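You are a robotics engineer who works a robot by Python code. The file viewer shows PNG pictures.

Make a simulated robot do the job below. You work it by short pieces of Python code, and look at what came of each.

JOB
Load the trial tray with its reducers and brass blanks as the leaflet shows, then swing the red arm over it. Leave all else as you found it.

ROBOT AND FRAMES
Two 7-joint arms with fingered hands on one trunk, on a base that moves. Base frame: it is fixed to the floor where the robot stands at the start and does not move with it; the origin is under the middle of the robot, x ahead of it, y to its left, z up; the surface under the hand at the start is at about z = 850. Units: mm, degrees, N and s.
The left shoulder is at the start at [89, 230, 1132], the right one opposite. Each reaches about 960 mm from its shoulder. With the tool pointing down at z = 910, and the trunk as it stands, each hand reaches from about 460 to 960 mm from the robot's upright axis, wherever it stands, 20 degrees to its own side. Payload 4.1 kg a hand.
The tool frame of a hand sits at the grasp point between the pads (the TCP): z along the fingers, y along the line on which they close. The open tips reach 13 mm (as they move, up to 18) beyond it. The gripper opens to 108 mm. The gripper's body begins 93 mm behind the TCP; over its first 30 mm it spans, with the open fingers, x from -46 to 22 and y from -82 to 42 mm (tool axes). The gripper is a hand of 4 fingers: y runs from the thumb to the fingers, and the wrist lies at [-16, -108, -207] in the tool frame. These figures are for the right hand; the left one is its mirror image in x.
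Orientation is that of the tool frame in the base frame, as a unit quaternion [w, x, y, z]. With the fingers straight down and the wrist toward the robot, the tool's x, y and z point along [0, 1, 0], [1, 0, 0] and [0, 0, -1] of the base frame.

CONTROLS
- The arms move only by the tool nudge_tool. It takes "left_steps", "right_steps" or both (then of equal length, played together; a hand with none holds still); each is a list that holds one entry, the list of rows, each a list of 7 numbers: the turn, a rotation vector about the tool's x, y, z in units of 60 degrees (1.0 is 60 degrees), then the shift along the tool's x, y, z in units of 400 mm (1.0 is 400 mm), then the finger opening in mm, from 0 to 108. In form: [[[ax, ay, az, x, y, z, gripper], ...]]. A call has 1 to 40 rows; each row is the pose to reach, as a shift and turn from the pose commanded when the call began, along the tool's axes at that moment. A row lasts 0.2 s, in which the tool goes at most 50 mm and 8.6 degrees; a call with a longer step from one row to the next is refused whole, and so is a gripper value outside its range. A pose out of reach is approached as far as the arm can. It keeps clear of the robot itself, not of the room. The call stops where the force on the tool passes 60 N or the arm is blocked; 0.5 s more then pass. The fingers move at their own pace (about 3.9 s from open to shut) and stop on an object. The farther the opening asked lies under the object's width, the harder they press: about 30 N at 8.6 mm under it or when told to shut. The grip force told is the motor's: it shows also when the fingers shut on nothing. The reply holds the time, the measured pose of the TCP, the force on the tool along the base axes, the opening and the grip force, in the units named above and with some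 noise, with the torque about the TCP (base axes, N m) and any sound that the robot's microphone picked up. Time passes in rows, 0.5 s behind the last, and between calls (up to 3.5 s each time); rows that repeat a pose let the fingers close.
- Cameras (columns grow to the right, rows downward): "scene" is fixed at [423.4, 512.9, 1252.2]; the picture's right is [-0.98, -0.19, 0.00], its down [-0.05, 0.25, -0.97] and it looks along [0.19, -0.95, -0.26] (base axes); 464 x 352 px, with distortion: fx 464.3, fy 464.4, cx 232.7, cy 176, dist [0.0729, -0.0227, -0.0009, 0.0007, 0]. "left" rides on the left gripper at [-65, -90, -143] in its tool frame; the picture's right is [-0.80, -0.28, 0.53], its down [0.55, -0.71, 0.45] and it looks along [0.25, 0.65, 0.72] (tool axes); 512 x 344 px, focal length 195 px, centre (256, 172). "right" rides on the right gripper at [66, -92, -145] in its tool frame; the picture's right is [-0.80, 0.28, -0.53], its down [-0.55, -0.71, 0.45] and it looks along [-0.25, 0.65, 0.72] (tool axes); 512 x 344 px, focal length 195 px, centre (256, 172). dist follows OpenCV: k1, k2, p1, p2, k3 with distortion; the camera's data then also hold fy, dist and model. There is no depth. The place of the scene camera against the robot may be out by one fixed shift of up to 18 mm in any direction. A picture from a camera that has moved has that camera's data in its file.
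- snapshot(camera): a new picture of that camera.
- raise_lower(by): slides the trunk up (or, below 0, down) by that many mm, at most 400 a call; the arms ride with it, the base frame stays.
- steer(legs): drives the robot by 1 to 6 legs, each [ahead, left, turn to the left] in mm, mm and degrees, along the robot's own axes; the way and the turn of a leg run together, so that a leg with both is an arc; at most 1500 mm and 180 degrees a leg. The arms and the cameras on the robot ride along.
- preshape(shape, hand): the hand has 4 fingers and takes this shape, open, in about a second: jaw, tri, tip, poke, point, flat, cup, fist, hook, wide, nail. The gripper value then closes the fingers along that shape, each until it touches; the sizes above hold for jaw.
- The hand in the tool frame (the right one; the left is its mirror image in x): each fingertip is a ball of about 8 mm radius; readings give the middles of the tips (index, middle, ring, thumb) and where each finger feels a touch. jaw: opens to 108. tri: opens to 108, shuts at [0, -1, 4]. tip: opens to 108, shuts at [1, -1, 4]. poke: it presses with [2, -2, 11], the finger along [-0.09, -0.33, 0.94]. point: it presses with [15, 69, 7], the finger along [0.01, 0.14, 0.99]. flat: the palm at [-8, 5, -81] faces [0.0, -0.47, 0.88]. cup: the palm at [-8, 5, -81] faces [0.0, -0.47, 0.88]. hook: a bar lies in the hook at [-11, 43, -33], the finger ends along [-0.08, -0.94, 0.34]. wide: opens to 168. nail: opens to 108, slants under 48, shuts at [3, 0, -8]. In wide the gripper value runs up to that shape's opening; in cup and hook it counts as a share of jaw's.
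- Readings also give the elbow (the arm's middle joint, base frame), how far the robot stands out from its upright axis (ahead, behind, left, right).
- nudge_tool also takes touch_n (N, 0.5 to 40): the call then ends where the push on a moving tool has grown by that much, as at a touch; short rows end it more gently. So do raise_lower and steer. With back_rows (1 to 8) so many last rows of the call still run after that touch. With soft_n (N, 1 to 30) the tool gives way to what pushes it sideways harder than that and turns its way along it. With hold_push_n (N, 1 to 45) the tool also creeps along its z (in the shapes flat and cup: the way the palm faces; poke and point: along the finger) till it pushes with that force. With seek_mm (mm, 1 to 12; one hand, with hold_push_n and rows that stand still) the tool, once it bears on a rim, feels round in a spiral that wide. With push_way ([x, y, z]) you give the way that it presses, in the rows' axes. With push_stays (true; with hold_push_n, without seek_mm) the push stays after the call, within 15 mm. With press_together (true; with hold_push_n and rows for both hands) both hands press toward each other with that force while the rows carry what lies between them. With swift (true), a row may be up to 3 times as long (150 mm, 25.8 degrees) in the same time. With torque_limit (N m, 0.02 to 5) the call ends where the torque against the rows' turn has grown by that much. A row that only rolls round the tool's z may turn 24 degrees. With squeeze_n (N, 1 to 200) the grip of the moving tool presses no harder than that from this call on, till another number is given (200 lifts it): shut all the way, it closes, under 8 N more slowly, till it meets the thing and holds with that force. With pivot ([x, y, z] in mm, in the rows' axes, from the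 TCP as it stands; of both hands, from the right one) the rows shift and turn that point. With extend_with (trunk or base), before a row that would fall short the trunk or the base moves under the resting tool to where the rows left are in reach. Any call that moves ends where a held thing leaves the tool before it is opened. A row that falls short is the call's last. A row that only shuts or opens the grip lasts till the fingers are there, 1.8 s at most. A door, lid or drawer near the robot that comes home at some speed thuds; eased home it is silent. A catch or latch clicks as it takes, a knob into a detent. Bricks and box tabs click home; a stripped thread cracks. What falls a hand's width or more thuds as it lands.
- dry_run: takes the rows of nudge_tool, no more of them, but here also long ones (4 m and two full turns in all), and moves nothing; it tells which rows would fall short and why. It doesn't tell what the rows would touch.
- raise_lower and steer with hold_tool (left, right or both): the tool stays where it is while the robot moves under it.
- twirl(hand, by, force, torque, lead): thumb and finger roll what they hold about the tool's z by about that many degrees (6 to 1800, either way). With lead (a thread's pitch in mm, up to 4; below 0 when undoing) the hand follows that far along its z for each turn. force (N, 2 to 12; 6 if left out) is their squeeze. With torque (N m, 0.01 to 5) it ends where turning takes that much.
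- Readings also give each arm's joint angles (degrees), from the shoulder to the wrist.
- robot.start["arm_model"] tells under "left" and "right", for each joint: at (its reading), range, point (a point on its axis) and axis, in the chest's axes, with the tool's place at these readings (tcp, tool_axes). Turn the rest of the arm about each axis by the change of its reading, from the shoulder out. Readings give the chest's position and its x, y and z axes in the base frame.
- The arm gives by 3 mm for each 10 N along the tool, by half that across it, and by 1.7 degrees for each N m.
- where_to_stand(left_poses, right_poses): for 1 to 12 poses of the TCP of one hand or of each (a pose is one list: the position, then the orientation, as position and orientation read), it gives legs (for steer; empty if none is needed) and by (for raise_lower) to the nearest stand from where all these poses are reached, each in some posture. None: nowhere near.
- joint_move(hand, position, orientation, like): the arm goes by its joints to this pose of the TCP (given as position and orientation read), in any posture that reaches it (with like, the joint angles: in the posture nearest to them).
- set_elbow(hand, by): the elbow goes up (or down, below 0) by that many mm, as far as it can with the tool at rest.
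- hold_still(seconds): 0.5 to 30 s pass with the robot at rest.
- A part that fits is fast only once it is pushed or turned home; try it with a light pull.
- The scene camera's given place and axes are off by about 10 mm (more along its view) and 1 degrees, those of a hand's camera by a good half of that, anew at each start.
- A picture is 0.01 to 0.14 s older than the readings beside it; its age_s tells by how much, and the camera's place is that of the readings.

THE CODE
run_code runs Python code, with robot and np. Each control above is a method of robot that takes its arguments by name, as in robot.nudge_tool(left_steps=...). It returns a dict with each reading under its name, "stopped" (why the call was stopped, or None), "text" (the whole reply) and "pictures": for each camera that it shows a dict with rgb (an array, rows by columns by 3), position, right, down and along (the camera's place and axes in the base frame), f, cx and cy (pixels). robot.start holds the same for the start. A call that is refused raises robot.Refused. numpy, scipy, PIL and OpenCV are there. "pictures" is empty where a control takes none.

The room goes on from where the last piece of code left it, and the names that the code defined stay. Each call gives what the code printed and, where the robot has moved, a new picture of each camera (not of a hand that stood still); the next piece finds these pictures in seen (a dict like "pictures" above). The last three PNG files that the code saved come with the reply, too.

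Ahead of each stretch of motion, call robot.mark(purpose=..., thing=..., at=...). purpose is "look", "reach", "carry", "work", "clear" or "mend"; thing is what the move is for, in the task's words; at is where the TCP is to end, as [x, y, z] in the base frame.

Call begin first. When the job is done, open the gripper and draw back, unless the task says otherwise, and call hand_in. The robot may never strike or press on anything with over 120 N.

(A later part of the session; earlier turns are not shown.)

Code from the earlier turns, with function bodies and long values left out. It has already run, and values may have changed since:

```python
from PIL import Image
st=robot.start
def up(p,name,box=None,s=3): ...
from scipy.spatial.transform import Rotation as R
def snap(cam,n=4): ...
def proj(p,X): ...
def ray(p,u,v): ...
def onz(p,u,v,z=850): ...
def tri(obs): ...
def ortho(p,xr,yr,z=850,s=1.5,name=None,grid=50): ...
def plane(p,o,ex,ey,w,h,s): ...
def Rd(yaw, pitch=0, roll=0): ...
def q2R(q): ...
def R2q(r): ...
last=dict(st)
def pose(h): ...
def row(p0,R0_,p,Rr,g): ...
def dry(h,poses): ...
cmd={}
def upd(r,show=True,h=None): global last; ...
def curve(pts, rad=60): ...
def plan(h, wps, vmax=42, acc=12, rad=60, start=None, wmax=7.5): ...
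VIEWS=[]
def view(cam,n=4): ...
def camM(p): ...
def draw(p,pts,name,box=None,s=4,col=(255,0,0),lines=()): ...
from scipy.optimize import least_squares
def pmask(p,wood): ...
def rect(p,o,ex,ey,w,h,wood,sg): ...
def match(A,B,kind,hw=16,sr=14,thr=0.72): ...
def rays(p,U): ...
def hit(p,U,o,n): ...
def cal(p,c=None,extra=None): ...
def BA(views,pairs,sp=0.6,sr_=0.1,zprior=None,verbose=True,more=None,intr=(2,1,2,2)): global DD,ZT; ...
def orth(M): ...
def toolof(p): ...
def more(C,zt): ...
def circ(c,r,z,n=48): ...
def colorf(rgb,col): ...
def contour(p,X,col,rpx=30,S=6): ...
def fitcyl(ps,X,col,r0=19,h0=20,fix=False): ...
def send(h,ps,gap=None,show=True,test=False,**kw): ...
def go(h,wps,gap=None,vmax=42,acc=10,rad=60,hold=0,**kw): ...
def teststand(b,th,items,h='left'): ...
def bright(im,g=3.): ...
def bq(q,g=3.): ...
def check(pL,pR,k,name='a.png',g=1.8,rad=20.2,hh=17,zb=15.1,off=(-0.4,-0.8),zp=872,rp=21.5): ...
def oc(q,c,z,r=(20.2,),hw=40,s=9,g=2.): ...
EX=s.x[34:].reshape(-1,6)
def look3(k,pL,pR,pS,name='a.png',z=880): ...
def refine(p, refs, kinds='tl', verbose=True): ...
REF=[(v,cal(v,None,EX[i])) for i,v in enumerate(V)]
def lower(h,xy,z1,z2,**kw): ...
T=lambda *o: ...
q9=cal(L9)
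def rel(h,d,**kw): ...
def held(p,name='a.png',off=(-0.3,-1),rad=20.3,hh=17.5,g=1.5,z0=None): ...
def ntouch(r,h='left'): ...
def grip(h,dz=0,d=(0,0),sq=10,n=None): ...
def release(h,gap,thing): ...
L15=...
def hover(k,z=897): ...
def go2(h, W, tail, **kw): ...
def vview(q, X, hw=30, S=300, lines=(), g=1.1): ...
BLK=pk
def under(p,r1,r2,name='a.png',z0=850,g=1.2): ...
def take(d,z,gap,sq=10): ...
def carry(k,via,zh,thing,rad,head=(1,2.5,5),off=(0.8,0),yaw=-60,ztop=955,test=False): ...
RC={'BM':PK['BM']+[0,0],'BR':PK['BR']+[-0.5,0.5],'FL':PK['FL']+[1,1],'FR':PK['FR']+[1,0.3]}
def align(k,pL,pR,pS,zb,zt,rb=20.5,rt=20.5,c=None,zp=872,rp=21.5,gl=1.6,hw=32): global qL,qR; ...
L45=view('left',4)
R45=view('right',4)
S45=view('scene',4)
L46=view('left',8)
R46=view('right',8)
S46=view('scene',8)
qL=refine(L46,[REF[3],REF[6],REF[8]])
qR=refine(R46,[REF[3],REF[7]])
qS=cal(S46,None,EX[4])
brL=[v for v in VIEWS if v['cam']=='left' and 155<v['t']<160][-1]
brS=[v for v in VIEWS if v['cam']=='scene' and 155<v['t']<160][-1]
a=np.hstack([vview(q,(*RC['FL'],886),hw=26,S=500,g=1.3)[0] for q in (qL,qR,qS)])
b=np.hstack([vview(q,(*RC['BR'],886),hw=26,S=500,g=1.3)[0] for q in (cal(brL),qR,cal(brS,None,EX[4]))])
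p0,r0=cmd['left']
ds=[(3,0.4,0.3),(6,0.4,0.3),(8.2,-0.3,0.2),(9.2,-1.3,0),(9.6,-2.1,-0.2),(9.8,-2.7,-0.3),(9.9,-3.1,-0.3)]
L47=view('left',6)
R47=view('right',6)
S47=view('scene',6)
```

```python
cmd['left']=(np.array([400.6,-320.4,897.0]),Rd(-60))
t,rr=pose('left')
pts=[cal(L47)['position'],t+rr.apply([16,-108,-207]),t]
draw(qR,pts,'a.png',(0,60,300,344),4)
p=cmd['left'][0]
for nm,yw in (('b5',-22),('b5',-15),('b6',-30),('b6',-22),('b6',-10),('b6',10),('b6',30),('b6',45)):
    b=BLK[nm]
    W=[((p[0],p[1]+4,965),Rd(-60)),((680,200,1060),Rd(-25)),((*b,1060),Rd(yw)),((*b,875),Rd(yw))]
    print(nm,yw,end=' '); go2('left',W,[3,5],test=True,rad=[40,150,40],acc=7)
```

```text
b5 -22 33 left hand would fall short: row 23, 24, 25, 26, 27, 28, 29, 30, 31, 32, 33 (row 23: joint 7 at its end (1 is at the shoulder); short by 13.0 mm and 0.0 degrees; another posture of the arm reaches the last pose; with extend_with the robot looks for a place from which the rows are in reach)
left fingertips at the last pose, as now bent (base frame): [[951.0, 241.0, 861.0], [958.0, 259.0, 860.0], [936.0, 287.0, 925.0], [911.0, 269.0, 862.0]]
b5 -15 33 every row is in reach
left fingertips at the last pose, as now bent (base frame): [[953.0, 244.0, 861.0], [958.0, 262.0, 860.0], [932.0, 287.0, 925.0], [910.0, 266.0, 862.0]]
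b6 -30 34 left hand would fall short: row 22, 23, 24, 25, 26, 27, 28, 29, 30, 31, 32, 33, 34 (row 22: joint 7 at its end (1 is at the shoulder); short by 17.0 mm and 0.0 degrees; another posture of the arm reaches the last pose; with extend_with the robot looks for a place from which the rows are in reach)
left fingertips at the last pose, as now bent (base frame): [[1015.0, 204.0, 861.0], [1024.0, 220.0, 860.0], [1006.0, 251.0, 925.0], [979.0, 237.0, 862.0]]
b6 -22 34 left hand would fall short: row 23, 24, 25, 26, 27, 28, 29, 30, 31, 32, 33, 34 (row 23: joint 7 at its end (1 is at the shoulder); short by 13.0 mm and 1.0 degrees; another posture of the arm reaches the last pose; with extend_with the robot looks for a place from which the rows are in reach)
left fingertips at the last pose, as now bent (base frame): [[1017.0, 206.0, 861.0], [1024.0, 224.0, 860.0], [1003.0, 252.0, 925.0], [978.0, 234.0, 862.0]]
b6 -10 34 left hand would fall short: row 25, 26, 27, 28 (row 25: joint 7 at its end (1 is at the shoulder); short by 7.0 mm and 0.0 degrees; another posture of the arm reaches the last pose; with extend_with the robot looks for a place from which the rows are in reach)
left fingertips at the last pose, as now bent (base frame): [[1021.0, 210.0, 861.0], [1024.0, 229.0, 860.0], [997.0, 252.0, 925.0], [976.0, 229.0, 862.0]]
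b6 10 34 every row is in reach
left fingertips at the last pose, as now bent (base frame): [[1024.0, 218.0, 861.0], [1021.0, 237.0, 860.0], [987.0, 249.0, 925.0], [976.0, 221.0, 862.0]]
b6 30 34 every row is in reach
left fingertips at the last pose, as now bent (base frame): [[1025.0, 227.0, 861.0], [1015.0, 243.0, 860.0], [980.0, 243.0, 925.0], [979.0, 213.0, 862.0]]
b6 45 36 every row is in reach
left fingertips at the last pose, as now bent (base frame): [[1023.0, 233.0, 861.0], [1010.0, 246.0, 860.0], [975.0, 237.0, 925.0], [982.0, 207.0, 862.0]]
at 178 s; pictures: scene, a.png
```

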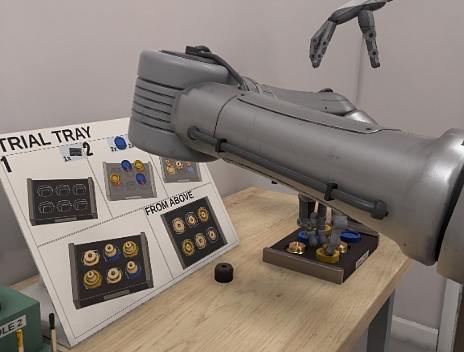

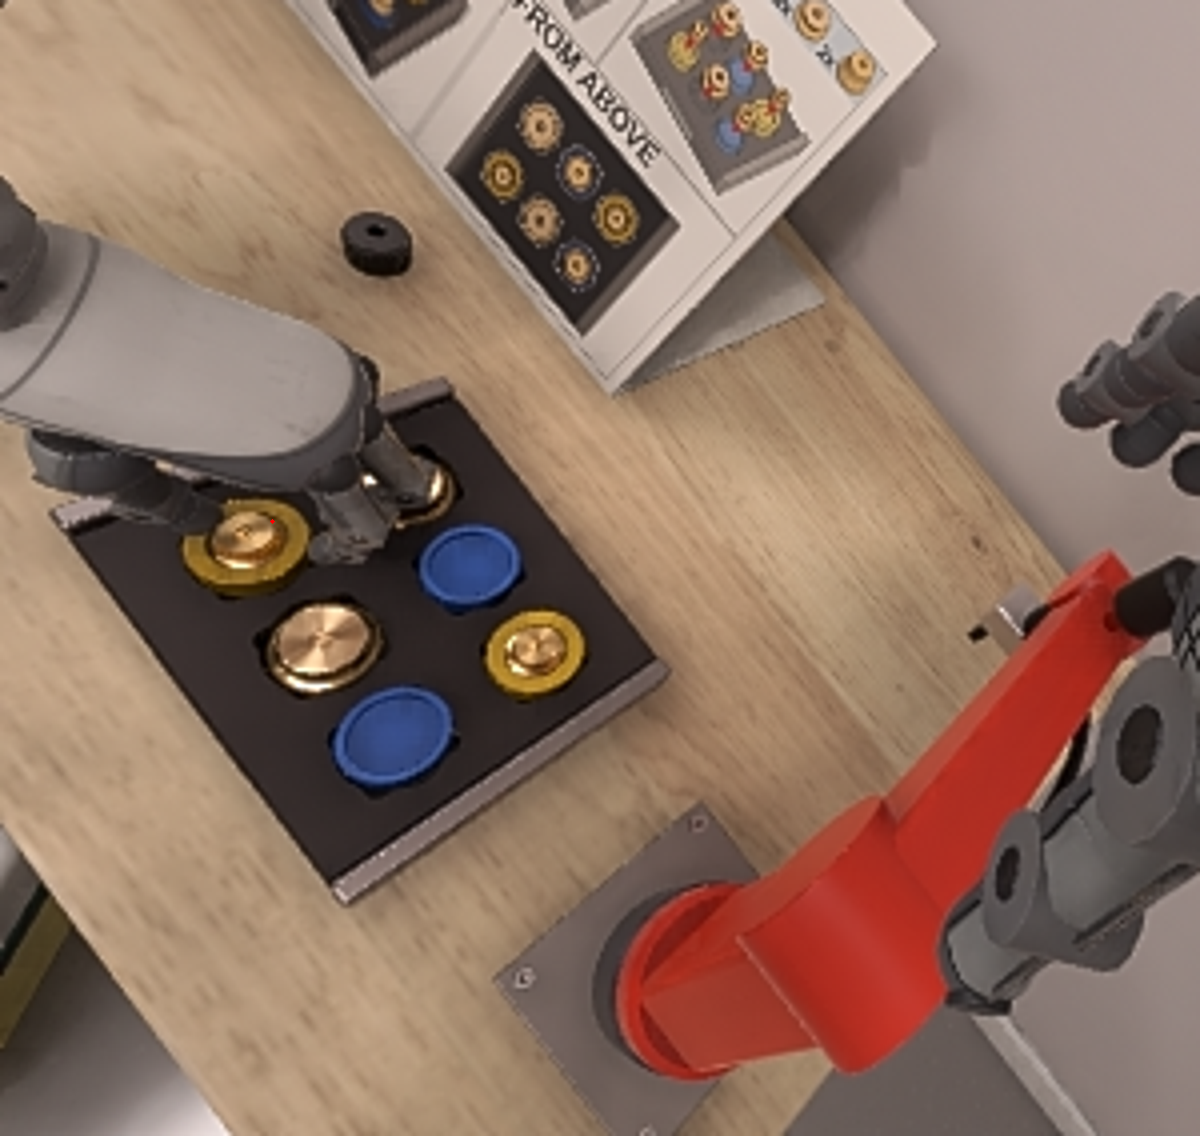

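```python
AM=st['arm_model']
def fk(h,qd):
    m=AM[h]; Rm=np.eye(3); t=np.zeros(3); P=[];A=[]
    for i in range(7):
        p=Rm@np.array(m['point'][i])+t; a=Rm@np.array(m['axis'][i]); P.append(p);A.append(a)
        Q=R.from_rotvec(a*np.radians(qd[i]-m['at'][i])).as_matrix(); Rm=Q@Rm; t=Q@(t-p)+p
    C=np.array(last['chest axes']).T; c=np.array(last['chest position'])
    return np.array(P)@C.T+c,np.array(A)@C.T,C@(Rm@np.array(m['tcp'])+t)+c,R.from_matrix(C@Rm@np.array(m['tool_axes']).T)
def ik(h,p,r,q0,j3=None):
    def res(q):
        P,A,t,rr=fk(h,q); return np.r_[t-p,(rr*r.inv()).as_rotvec(degrees=True)*5,(q[2]-(j3 if j3 is not None else q0[2]))*0.3]
    return least_squares(res,q0).x
def segd(a,b,X):
    X=np.atleast_2d(X); t=np.clip((X-a)@(b-a)/((b-a)@(b-a)),0,1); return np.linalg.norm(a+t[:,None]*(b-a)-X,axis=1).min()
def links(h,q):
    P,A,t,rr=fk(h,q); s=np.linalg.lstsq(np.stack([A[4],-A[5]],1),P[5]-P[4],rcond=None)[0]; w=P[4]+s[0]*A[4]
    return {'fore':(P[4],w),'wrist':(w,P[5]),'cuff':(P[5],P[6]),'elbow':(P[3],P[4])}
OB={'rod':np.array([[750,401,1016.],[790,495,1016]]),'drill':np.array([[852,172,1021.]]),'leaf2':np.linspace([903,367,850],[1037,308,1115],20),'leaf1':np.linspace([857,-44,1116],[707,-435,1115],20)}
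print(fk('left',last['left_joint angles'])[2].round(),last['left_position'])
def clear(q): 
    L=links('left',q); return {o:min((round(segd(*L[k],OB[o])),k) for k in L) for o in OB},[np.round(x) for x in L['fore']]
print('yelB',clear([70.7,92.9,-82.0,84.3,-113.5,67.9,-97.4])); print('blueB',clear([80.6,59.1,-80.8,56.6,-116.9,74.0,-101.7]))
for nm,yw in (('b5',-18),('b5',-12),('b6',-10),('b6',0),('b6',20),('b6',45)):
    for z in (866,1060):
        q=ik('left',np.array([*BLK[nm],z]),Rd(yw),[80.6,69.1,-80.8,56.6,-116.9,64.0,-141.7],-80); print(nm,yw,z,q.round(),clear(q))
```

```text
[ 399. -317.  897.] [402.4, -321.2, 894.3]
yelB ({'rod': (64, 'cuff'), 'drill': (189, 'cuff'), 'leaf2': (194, 'cuff'), 'leaf1': (386, 'cuff')}, [array([ 600.,  478., 1168.]), array([ 788.,  366., 1117.])])
blueB ({'rod': (182, 'elbow'), 'drill': (67, 'cuff'), 'leaf2': (234, 'fore'), 'leaf1': (142, 'cuff')}, [array([ 708.,  271., 1137.]), array([ 881.,  130., 1115.])])
b5 -18 866 [  68.   80.  -80.   62.  -79.   41. -176.] ({'rod': (83, 'fore'), 'drill': (126, 'cuff'), 'leaf2': (120, 'cuff'), 'leaf1': (351, 'cuff')}, [array([ 655.,  445., 1124.]), array([ 860.,  368., 1076.])])
b5 -18 1060 [  87.   83.  -80.   57.  -78.   61. -179.] ({'rod': (233, 'fore'), 'drill': (238, 'cuff'), 'leaf2': (201, 'cuff'), 'leaf1': (357, 'cuff')}, [array([ 646.,  439., 1236.]), array([ 857.,  369., 1267.])])
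b5 -12 866 [  69.   80.  -80.   64.  -87.   42. -164.] ({'rod': (90, 'fore'), 'drill': (118, 'cuff'), 'leaf2': (125, 'cuff'), 'leaf1': (343, 'cuff')}, [array([ 656.,  439., 1129.]), array([ 858.,  355., 1083.])])
b5 -12 1060 [  88.   83.  -80.   59.  -84.   62. -170.] ({'rod': (238, 'fore'), 'drill': (234, 'cuff'), 'leaf2': (205, 'cuff'), 'leaf1': (350, 'cuff')}, [array([ 645.,  435., 1240.]), array([ 853.,  357., 1273.])])
b6 -10 866 [  72.   66.  -80.   42.  -82.   45. -173.] ({'rod': (94, 'fore'), 'drill': (107, 'cuff'), 'leaf2': (93, 'fore'), 'leaf1': (307, 'cuff')}, [array([ 699.,  376., 1109.]), array([ 914.,  320., 1077.])])
b6 -10 1060 [  90.   68.  -80.   34.  -82.   63. -179.] ({'rod': (223, 'elbow'), 'drill': (231, 'cuff'), 'leaf2': (162, 'cuff'), 'leaf1': (323, 'cuff')}, [array([ 693.,  364., 1229.]), array([ 910.,  321., 1268.])])
b6 0 866 [  74.   66.  -80.   44.  -93.   48. -156.] ({'rod': (107, 'fore'), 'drill': (92, 'cuff'), 'leaf2': (101, 'fore'), 'leaf1': (288, 'cuff')}, [array([ 701.,  366., 1117.]), array([ 914.,  298., 1089.])])
b6 0 1060 [  91.   68.  -80.   37.  -91.   65. -165.] ({'rod': (231, 'elbow'), 'drill': (225, 'cuff'), 'leaf2': (170, 'cuff'), 'leaf1': (310, 'cuff')}, [array([ 693.,  356., 1235.]), array([ 906.,  301., 1277.])])
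b6 20 866 [  76.   63.  -80.   43. -107.   58. -129.] ({'rod': (132, 'fore'), 'drill': (71, 'cuff'), 'leaf2': (121, 'fore'), 'leaf1': (251, 'cuff')}, [array([ 709.,  334., 1125.]), array([ 917.,  253., 1103.])])
b6 20 1060 [  93.   64.  -80.   36. -104.   73. -141.] ({'rod': (246, 'elbow'), 'drill': (218, 'cuff'), 'leaf2': (183, 'cuff'), 'leaf1': (286, 'cuff')}, [array([ 697.,  326., 1245.]), array([ 907.,  260., 1291.])])
b6 45 866 [  79.   55.  -80.   33. -115.   72. -109.] ({'rod': (163, 'elbow'), 'drill': (78, 'cuff'), 'leaf2': (142, 'fore'), 'leaf1': (213, 'cuff')}, [array([ 722.,  282., 1124.]), array([ 933.,  207., 1110.])])
b6 45 1060 [  96.   55.  -80.   23. -115.   84. -123.] ({'rod': (271, 'elbow'), 'drill': (219, 'cuff'), 'leaf2': (195, 'cuff'), 'leaf1': (258, 'cuff')}, [array([ 708.,  267., 1248.]), array([ 919.,  213., 1300.])])
at 178 s; pictures: none, as the robot has not moved
```

```python
p,r0=cmd['left']; b=BLK['b5']+[1,1]
ps=[(p+[-0.5,2,1],r0),(p+[-1,4,5],r0)]
ps+=plan('left',[((p[0],p[1]+5,965),Rd(-60)),((700,225,1065),Rd(-22)),((*b,1060),Rd(-12)),((*b,925),Rd(-14))],start=ps[-1],rad=[40,150,45],acc=7,vmax=45)
ps+=[(ps[-1][0]-[0,0,d],ps[-1][1]) for d in (3,5)]
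send('left',ps,test=True)
robot.mark(purpose='reach',thing='first medium brass blank',at=[float(b[0]),float(b[1]),866])
r=send('left',ps,gap=44)
L48=view('left',4); R48=view('right',6); S48=view('scene',4)
under(L48,15,12,g=1.4); up(L48,'b.png')
```

```text
33 every row is in reach
left fingertips at the last pose, as now bent (base frame): [[954.0, 245.0, 911.0], [959.0, 263.0, 910.0], [933.0, 289.0, 975.0], [911.0, 267.0, 912.0]]
time_s: 185.7
left_position: [933.8, 260.4, 915.2]
left_orientation: [-0.001, 0.786, 0.618, -0.005]
left_contact_force: [-0.3, -0.3, 0.2]
left_moment: [-0.01, 0.0, -0.01]
left_finger_gap: 42.5
left_grip_force: 0.0
left_shape: tri
left_fingertips: [[-10.0, 29.2, 4.1], [9.0, 30.3, 4.9], [26.7, -8.1, -60.0], [2.7, -30.3, 3.6]]
left_joint angles: [73.0, 82.8, -79.7, 64.2, -83.0, 46.7, -168.9]
left_elbow: [538.5, 458.6, 1163.7]
left joints allow a turn about the tool's z of: [0.0, -110.0]
robot x, y, heading: [47.1, 65.0, -25.9]
stopped None | err [-1.3  1.5 -4.8] [-0.26  0.52  0.35]
tool [934.1 259.1 915.1] cmd [935.1 258.9 920. ]
at 186 s; pictures: scene, left, a.png, b.png
```

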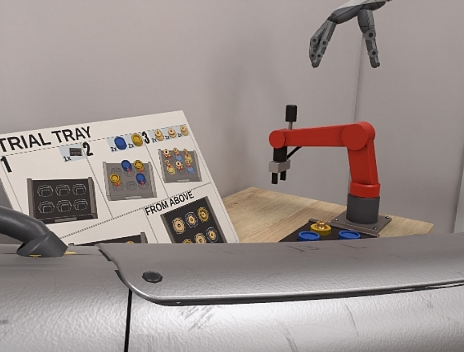

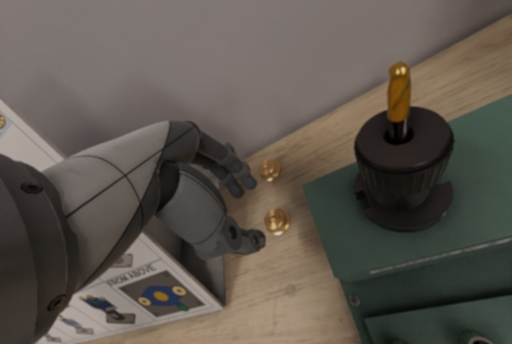

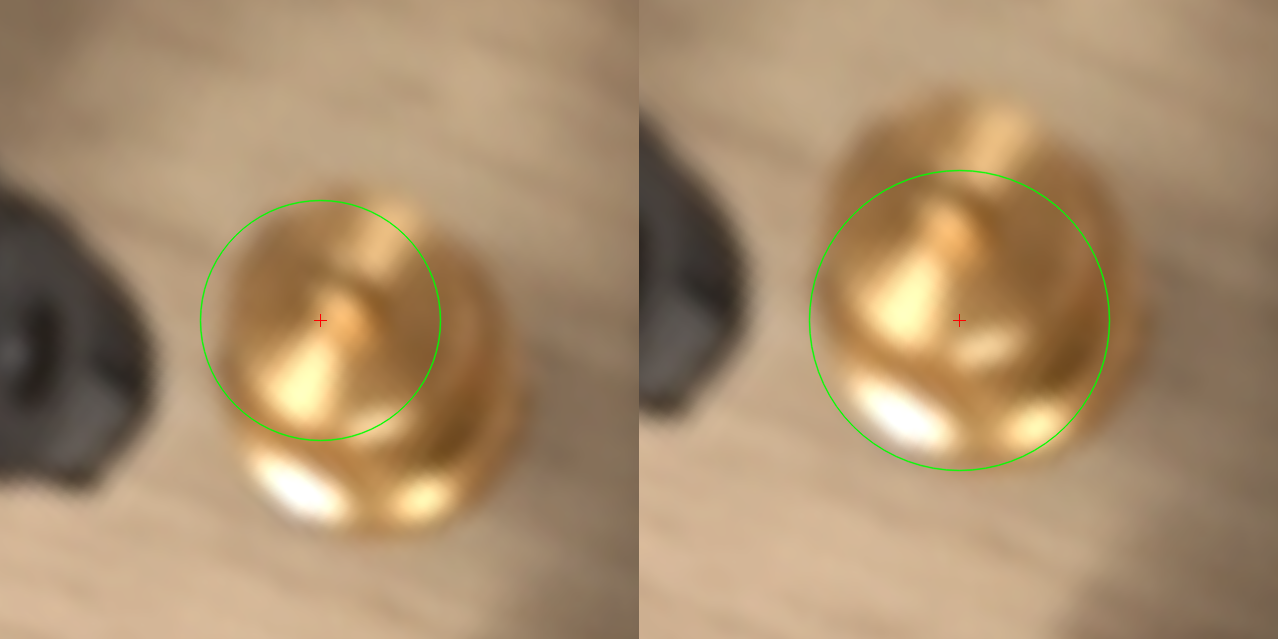

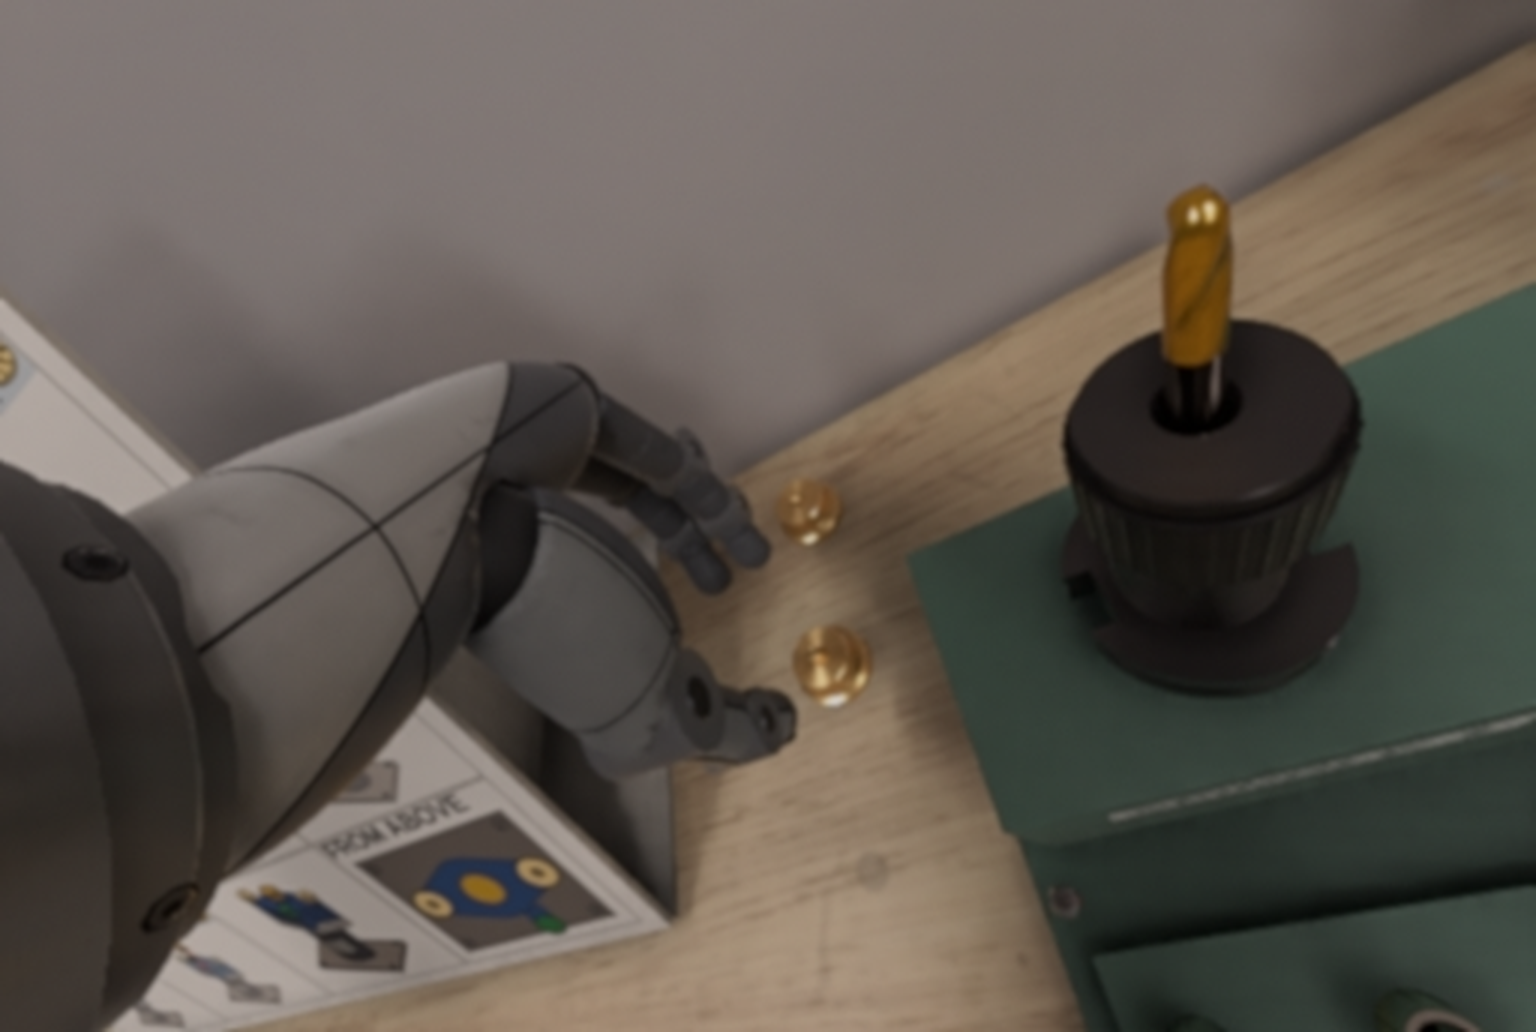

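```python
q48=cal(L48); print(q48['position'].round(),T((q48,1200,190),(q9,588,52)), onz(q48,808/3-1/3,505/3-1/3,866))
r=rel('left',(0.2,-2.6,-49.5),vmax=5,acc=2,touch_n=4,gap=40)
L49=view('left',3); under(L49,15,12,g=1.4,name='b.png')
if not r['stopped'] and abs(last['left_position'][2]-866.2)<1.6:
    r=grip('left',sq=10); L50=view('left',3); under(L50,15,12,g=1.4)
```

```text
[ 819.  213. 1068.] (array([ 853.35198336,  169.24590142, 1021.26926879]), [array([-1.5,  3.2]), array([-0. , -0.9])]) [995.4082481  218.73966481 866.        ]
time_s: 188.5
left_position: [934.3, 257.7, 866.4]
left_orientation: [-0.001, 0.786, 0.618, -0.005]
left_contact_force: [-0.5, -0.5, -0.4]
left_moment: [-0.02, 0.0, 0.0]
left_finger_gap: 40.2
left_grip_force: 0.1
left_shape: tri
left_fingertips: [[-9.8, 28.2, 3.8], [9.2, 26.2, 4.0], [27.4, -8.0, -59.3], [2.1, -28.1, 3.2]]
left_joint angles: [68.8, 80.8, -80.2, 64.0, -84.1, 41.9, -167.5]
left_elbow: [545.8, 452.7, 1144.9]
left joints allow a turn about the tool's z of: [0.0, -110.0]
robot x, y, heading: [47.1, 65.0, -25.9]
stopped None | err [-1.   1.4 -4.1] [-0.26  0.52  0.35]
tool [933.5 256.3 865.9] cmd [935.3 256.3 870.5]
{'position': [934.3, 257.8, 866.9], 'finger_gap': 17.4, 'grip_force': 7.4, 'fingertips': [[-9.8, 12.6, 4.7], [9.0, 17.9, 4.6], [27.3, -6.6, -67.5], [0.7, -20.2, 2.4]], 'contact_force': [-0.2, 0.7, 0.9]} [[-6.9, 7.8, 4.8], [5.6, 14.1, 11.9], None, [1.1, -13.9, 3.0]]
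tool [933.5 256.4 866.3] cmd [935.3 256.3 870.5]
at 190 s; pictures: scene, left, b.png, a.png
```

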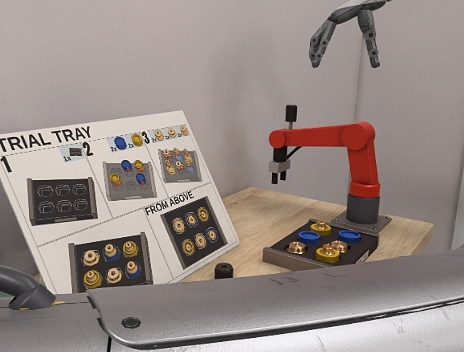

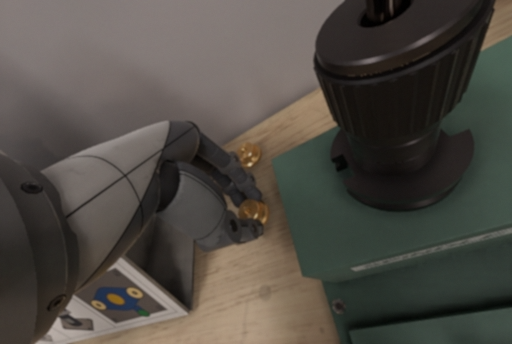

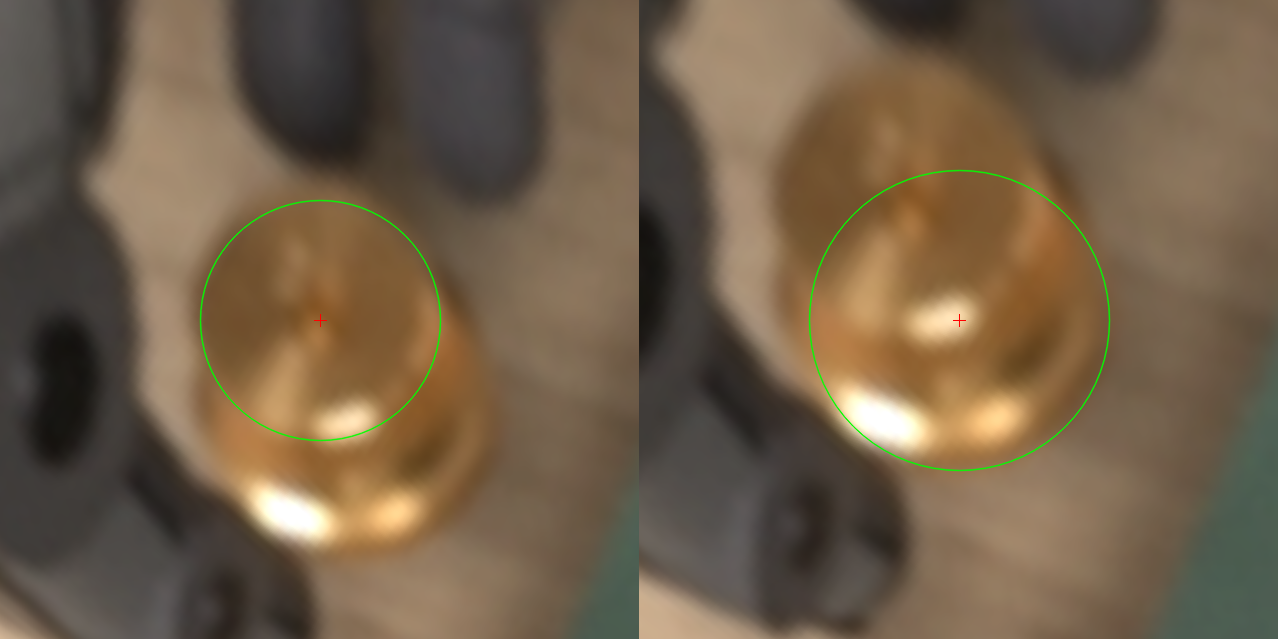

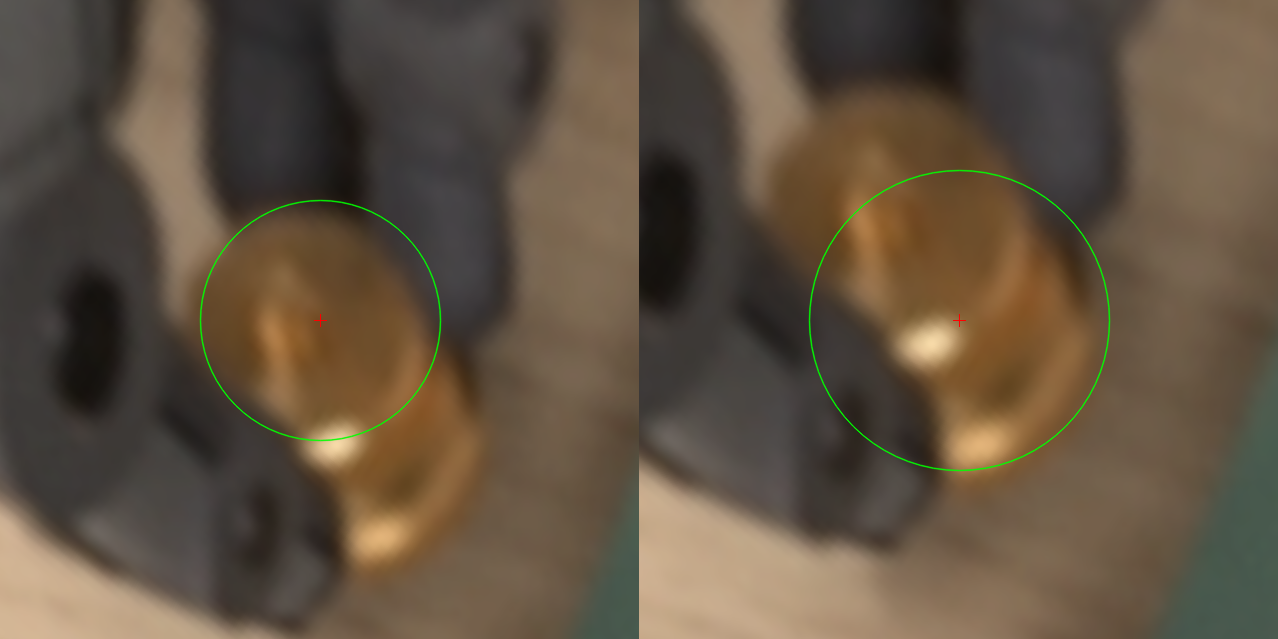

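```python
p=cmd['left'][0]
via=[((p[0],p[1],930),Rd(-13.7)),((p[0],p[1],1070),Rd(-11)),((700,225,1070),Rd(-22))]
carry('FR',via,906,'',[20,45,150,40],ztop=975,off=(-0.3,-1.0),test=True)
r=carry('FR',via,906,'medium blank to the front right blue reducer',[20,45,150,40],ztop=975,off=(-0.3,-1.0))
L51=view('left',4); R51=view('right',4); S51=view('scene',4)
z=pose('left')[0][2]; align('FR',L51,R51,S51,z-15.5,z-0.5,rb=15,rt=12,gl=1.3,c=RC['FR'],zp=882,rp=16.5,hw=25.6);
```

```text
39 every row is in reach
left fingertips at the last pose, as now bent (base frame): [[347.0, -436.0, 901.0], [366.0, -431.0, 901.0], [370.0, -401.0, 972.0], [340.0, -403.0, 902.0]]
time_s: 199.5
left_position: [348.9, -421.7, 904.4]
left_orientation: [0.001, 0.965, 0.261, -0.002]
left_contact_force: [0.1, 0.3, -0.2]
left_moment: [0.0, 0.01, 0.02]
left_finger_gap: 16.8
left_grip_force: 9.7
left_shape: tri
left_fingertips: [[-8.8, 12.9, 5.3], [9.3, 14.3, 3.5], [27.1, -3.8, -70.7], [1.3, -19.2, 3.0]]
left_touch: [[-5.7, 8.6, 5.2], [6.3, 10.0, 5.1], -, [1.0, -14.5, 2.7]]
left_joint angles: [104.2, 4.9, -78.7, 79.5, -113.9, 66.9, -110.0]
left_elbow: [489.2, -45.2, 1184.6]
left joints allow a turn about the tool's z of: [40.0, -30.0]
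robot x, y, heading: [47.1, 65.0, -25.9]
stopped None | err [ 0.  -1.1 -1.6] [-0.17  0.19  0.27]
refine left 116 [-0.03 -0.13  0.09 -0.46  0.62  0.  ]
refine right 253 [-0.02 -0.04  0.04  0.06 -0.86 -0.61]
tcp by picture [ 349.4 -421.4  904.6] reading [ 348.9 -421.7  904.4] cmd [ 348.9 -420.6  906. ] target [ 350.2 -419.3]
at 199 s; pictures: scene, left, a.png
```

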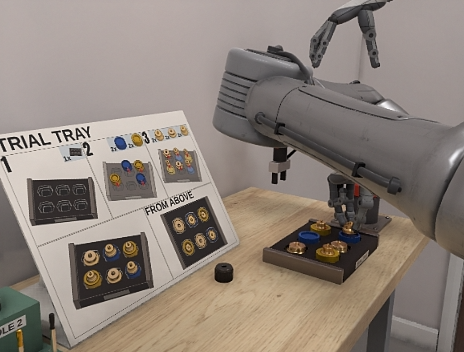

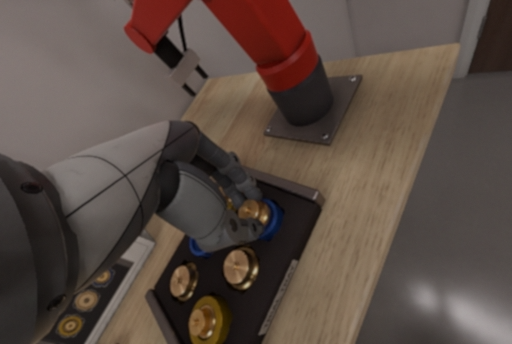

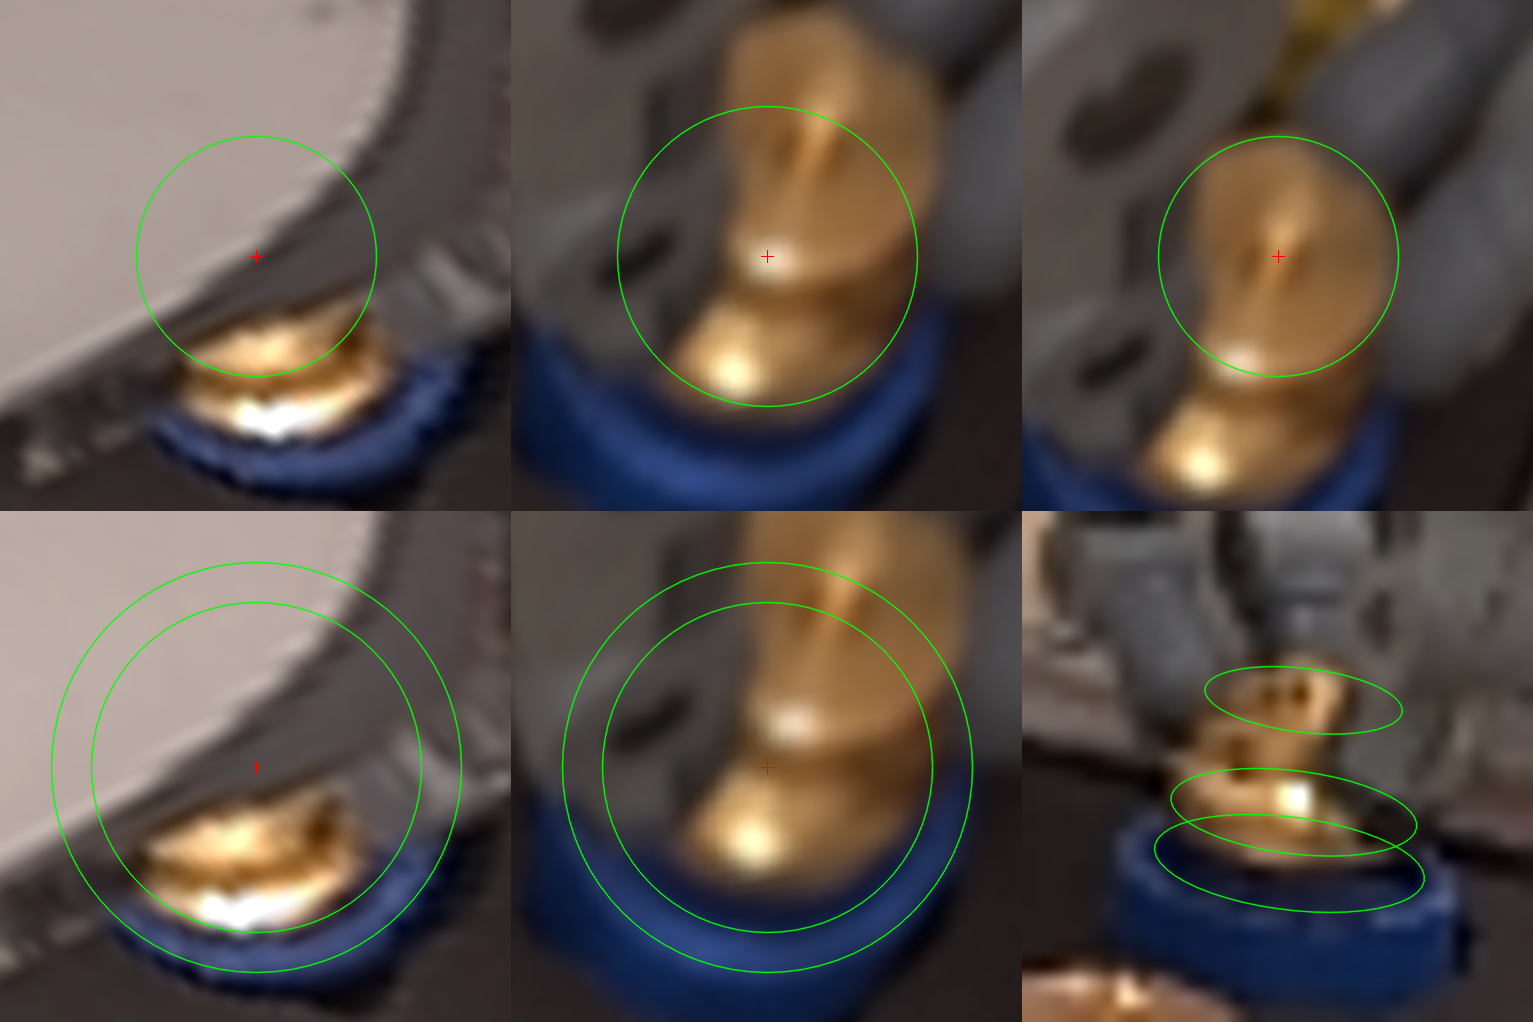

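```python
r=lower('left',cmd['left'][0][:2]+[-0.8,-0.6],902,889,fast=1.3,touch=2.5)
L52=view('left',4); R52=view('right',4); S52=view('scene',4)
z=pose('left')[0][2]; align('FR',L52,R52,S52,z-15.5,z-0.5,rb=15,rt=12,gl=1.3,c=RC['FR'],zp=882,rp=16.5,hw=25.6);
```

```text
time_s: 202.3
left_position: [348.7, -422.2, 898.2]
left_orientation: [0.001, 0.965, 0.261, -0.002]
left_contact_force: [0.6, -0.3, -0.9]
left_moment: [-0.04, 0.03, 0.04]
left_finger_gap: 17.1
left_grip_force: 9.7
left_shape: tri
left_fingertips: [[-8.9, 12.8, 3.5], [9.9, 14.9, 4.3], [27.1, -3.8, -70.7], [1.3, -19.2, 3.0]]
left_touch: [[-5.8, 8.0, 5.3], [7.0, 10.9, 5.2], -, [2.2, -13.4, 2.4]]
left_joint angles: [103.7, 4.5, -79.2, 79.5, -114.5, 66.5, -109.5]
left_elbow: [489.5, -48.8, 1178.9]
left joints allow a turn about the tool's z of: [40.0, -30.0]
robot x, y, heading: [47.1, 65.0, -25.9]
stopped in row 12 (left hand): the force on the tool changed by as much as was asked; the commanded pose now lies on the row's line, as far along as the tool got
stopped stopped in row 12 (left hand): the force on the tool changed by as much as was asked; the commanded pose now lies on the row's line, as far along as the tool got | err [0. 0. 0.] [0. 0. 0.]
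refine left 110 [ 0.09 -0.06  0.05 -0.31 -0.52  1.18]
refine right 250 [-0.03 -0.04  0.04  0.06 -0.88 -0.47]
tcp by picture [ 348.6 -421.7  897.3] reading [ 348.7 -422.2  898.2] cmd [ 348.1 -421.2  898.2] target [ 350.2 -419.3]
at 202 s; pictures: scene, left, a.png
```

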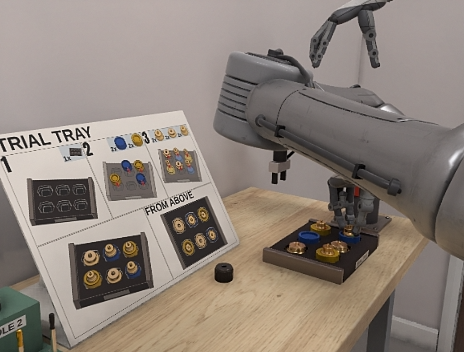

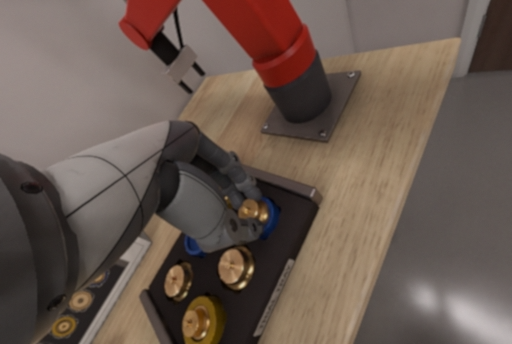

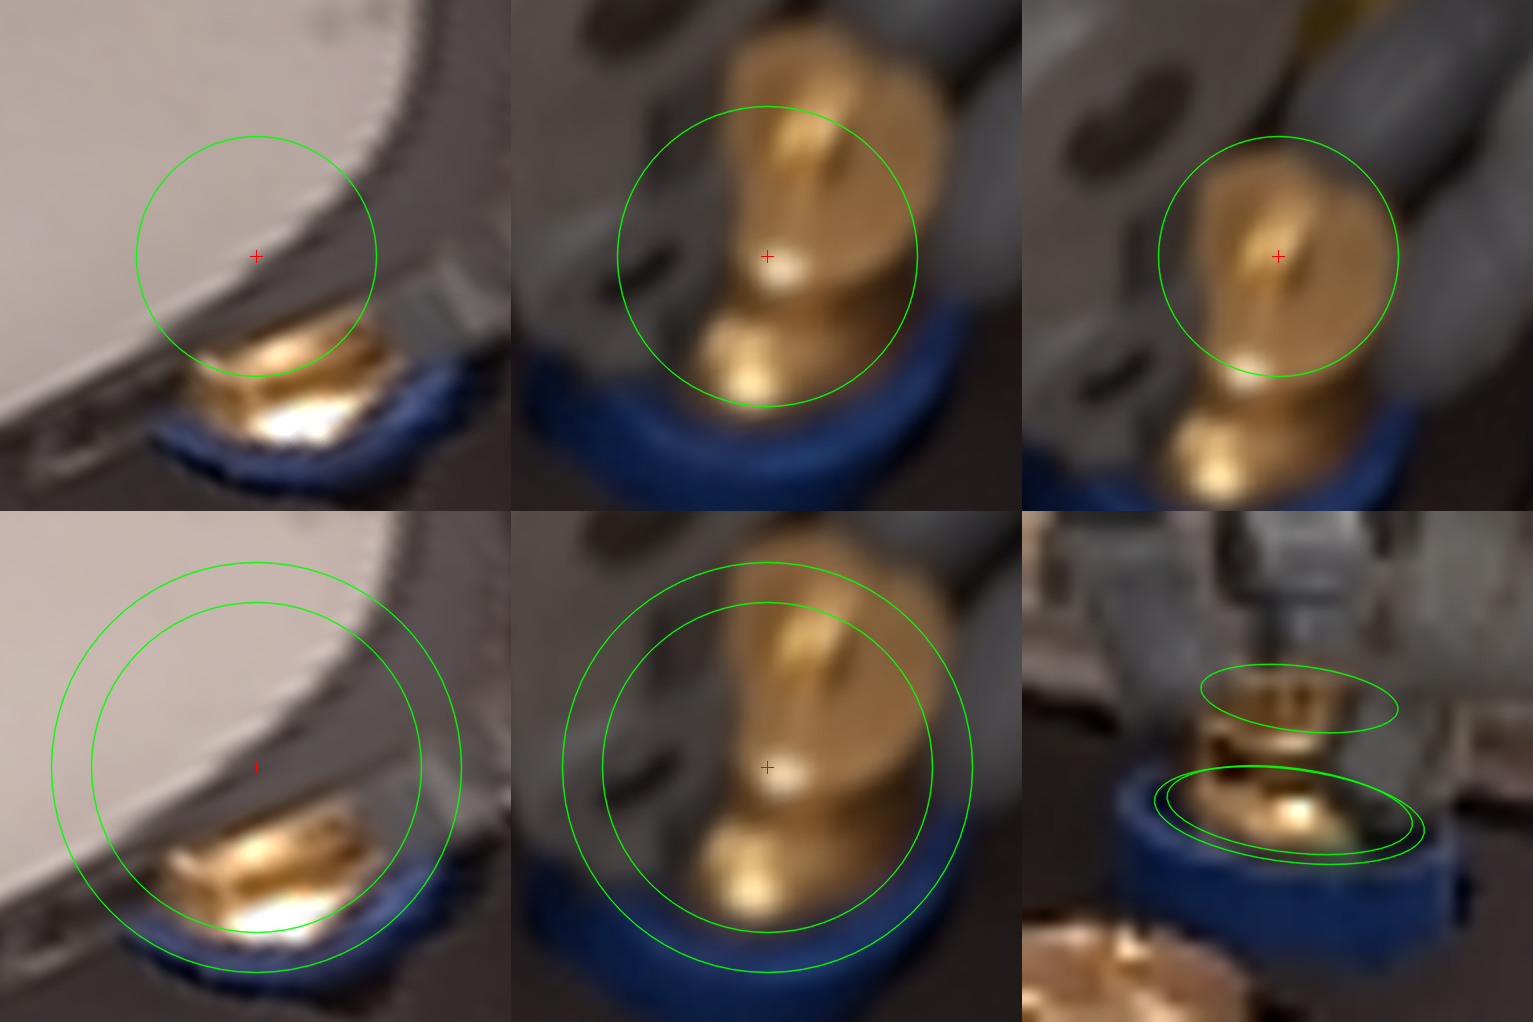

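```python
def slide_in(d,zmin=890,touch=2.5):
    p0,r0=cmd['left']; xy=p0[:2]+d
    ps=[(np.r_[(p0[:2]+xy)/2,p0[2]+0.2],r0),(np.r_[xy,p0[2]+0.2],r0)]+[(np.r_[xy,z],r0) for z in np.arange(p0[2]-0.2,zmin,-0.7)]
    r=send('left',ps,touch_n=touch)
    if r['stopped']: cmd['left']=(np.r_[xy,pose('left')[0][2]],r0)
    return r
r=slide_in([1.0,1.4])
L53=view('left',4); R53=view('right',4); S53=view('scene',4)
z=pose('left')[0][2]; align('FR',L53,R53,S53,z-15.5,z-0.5,rb=15,rt=12,gl=1.3,c=RC['FR'],zp=882,rp=16.5,hw=25.6);
box=(232,186,280,234)
Image.fromarray(np.hstack([draw(bq(cal(p),1.5),[],None,box,10) for p in (L51,L52,L53)])).save('b.png')
```

```text
time_s: 204.5
left_position: [349.9, -420.1, 894.4]
left_orientation: [0.001, 0.965, 0.261, -0.002]
left_contact_force: [0.0, 0.0, 0.2]
left_moment: [0.0, -0.01, 0.0]
left_finger_gap: 17.2
left_grip_force: 10.3
left_shape: tri
left_fingertips: [[-8.9, 12.8, 3.5], [9.9, 14.9, 4.3], [27.1, -3.8, -70.7], [1.3, -19.2, 3.0]]
left_touch: [[-5.6, 8.7, 5.7], [6.3, 11.0, 6.1], -, [1.5, -13.5, 3.0]]
left_joint angles: [103.6, 4.7, -79.4, 79.9, -114.7, 66.4, -109.2]
left_elbow: [493.4, -44.3, 1179.2]
left joints allow a turn about the tool's z of: [40.0, -30.0]
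robot x, y, heading: [47.1, 65.0, -25.9]
stopped in row 9 (left hand): the force on the tool changed by as much as was asked; the commanded pose now lies on the row's line, as far along as the tool got
stopped stopped in row 9 (left hand): the force on the tool changed by as much as was asked; the commanded pose now lies on the row's line, as far along as the tool got | err [0. 0. 0.] [0. 0. 0.]
refine left 108 [ 0.1  -0.09 -0.01 -0.14  1.52  0.57]
refine right 253 [-0.01 -0.04  0.04  0.1  -1.07 -0.58]
tcp by picture [ 349.3 -420.   894.8] reading [ 349.9 -420.1  894.4] cmd [ 349.1 -419.8  894.4] target [ 350.2 -419.3]
at 205 s; pictures: scene, a.png, b.png
```

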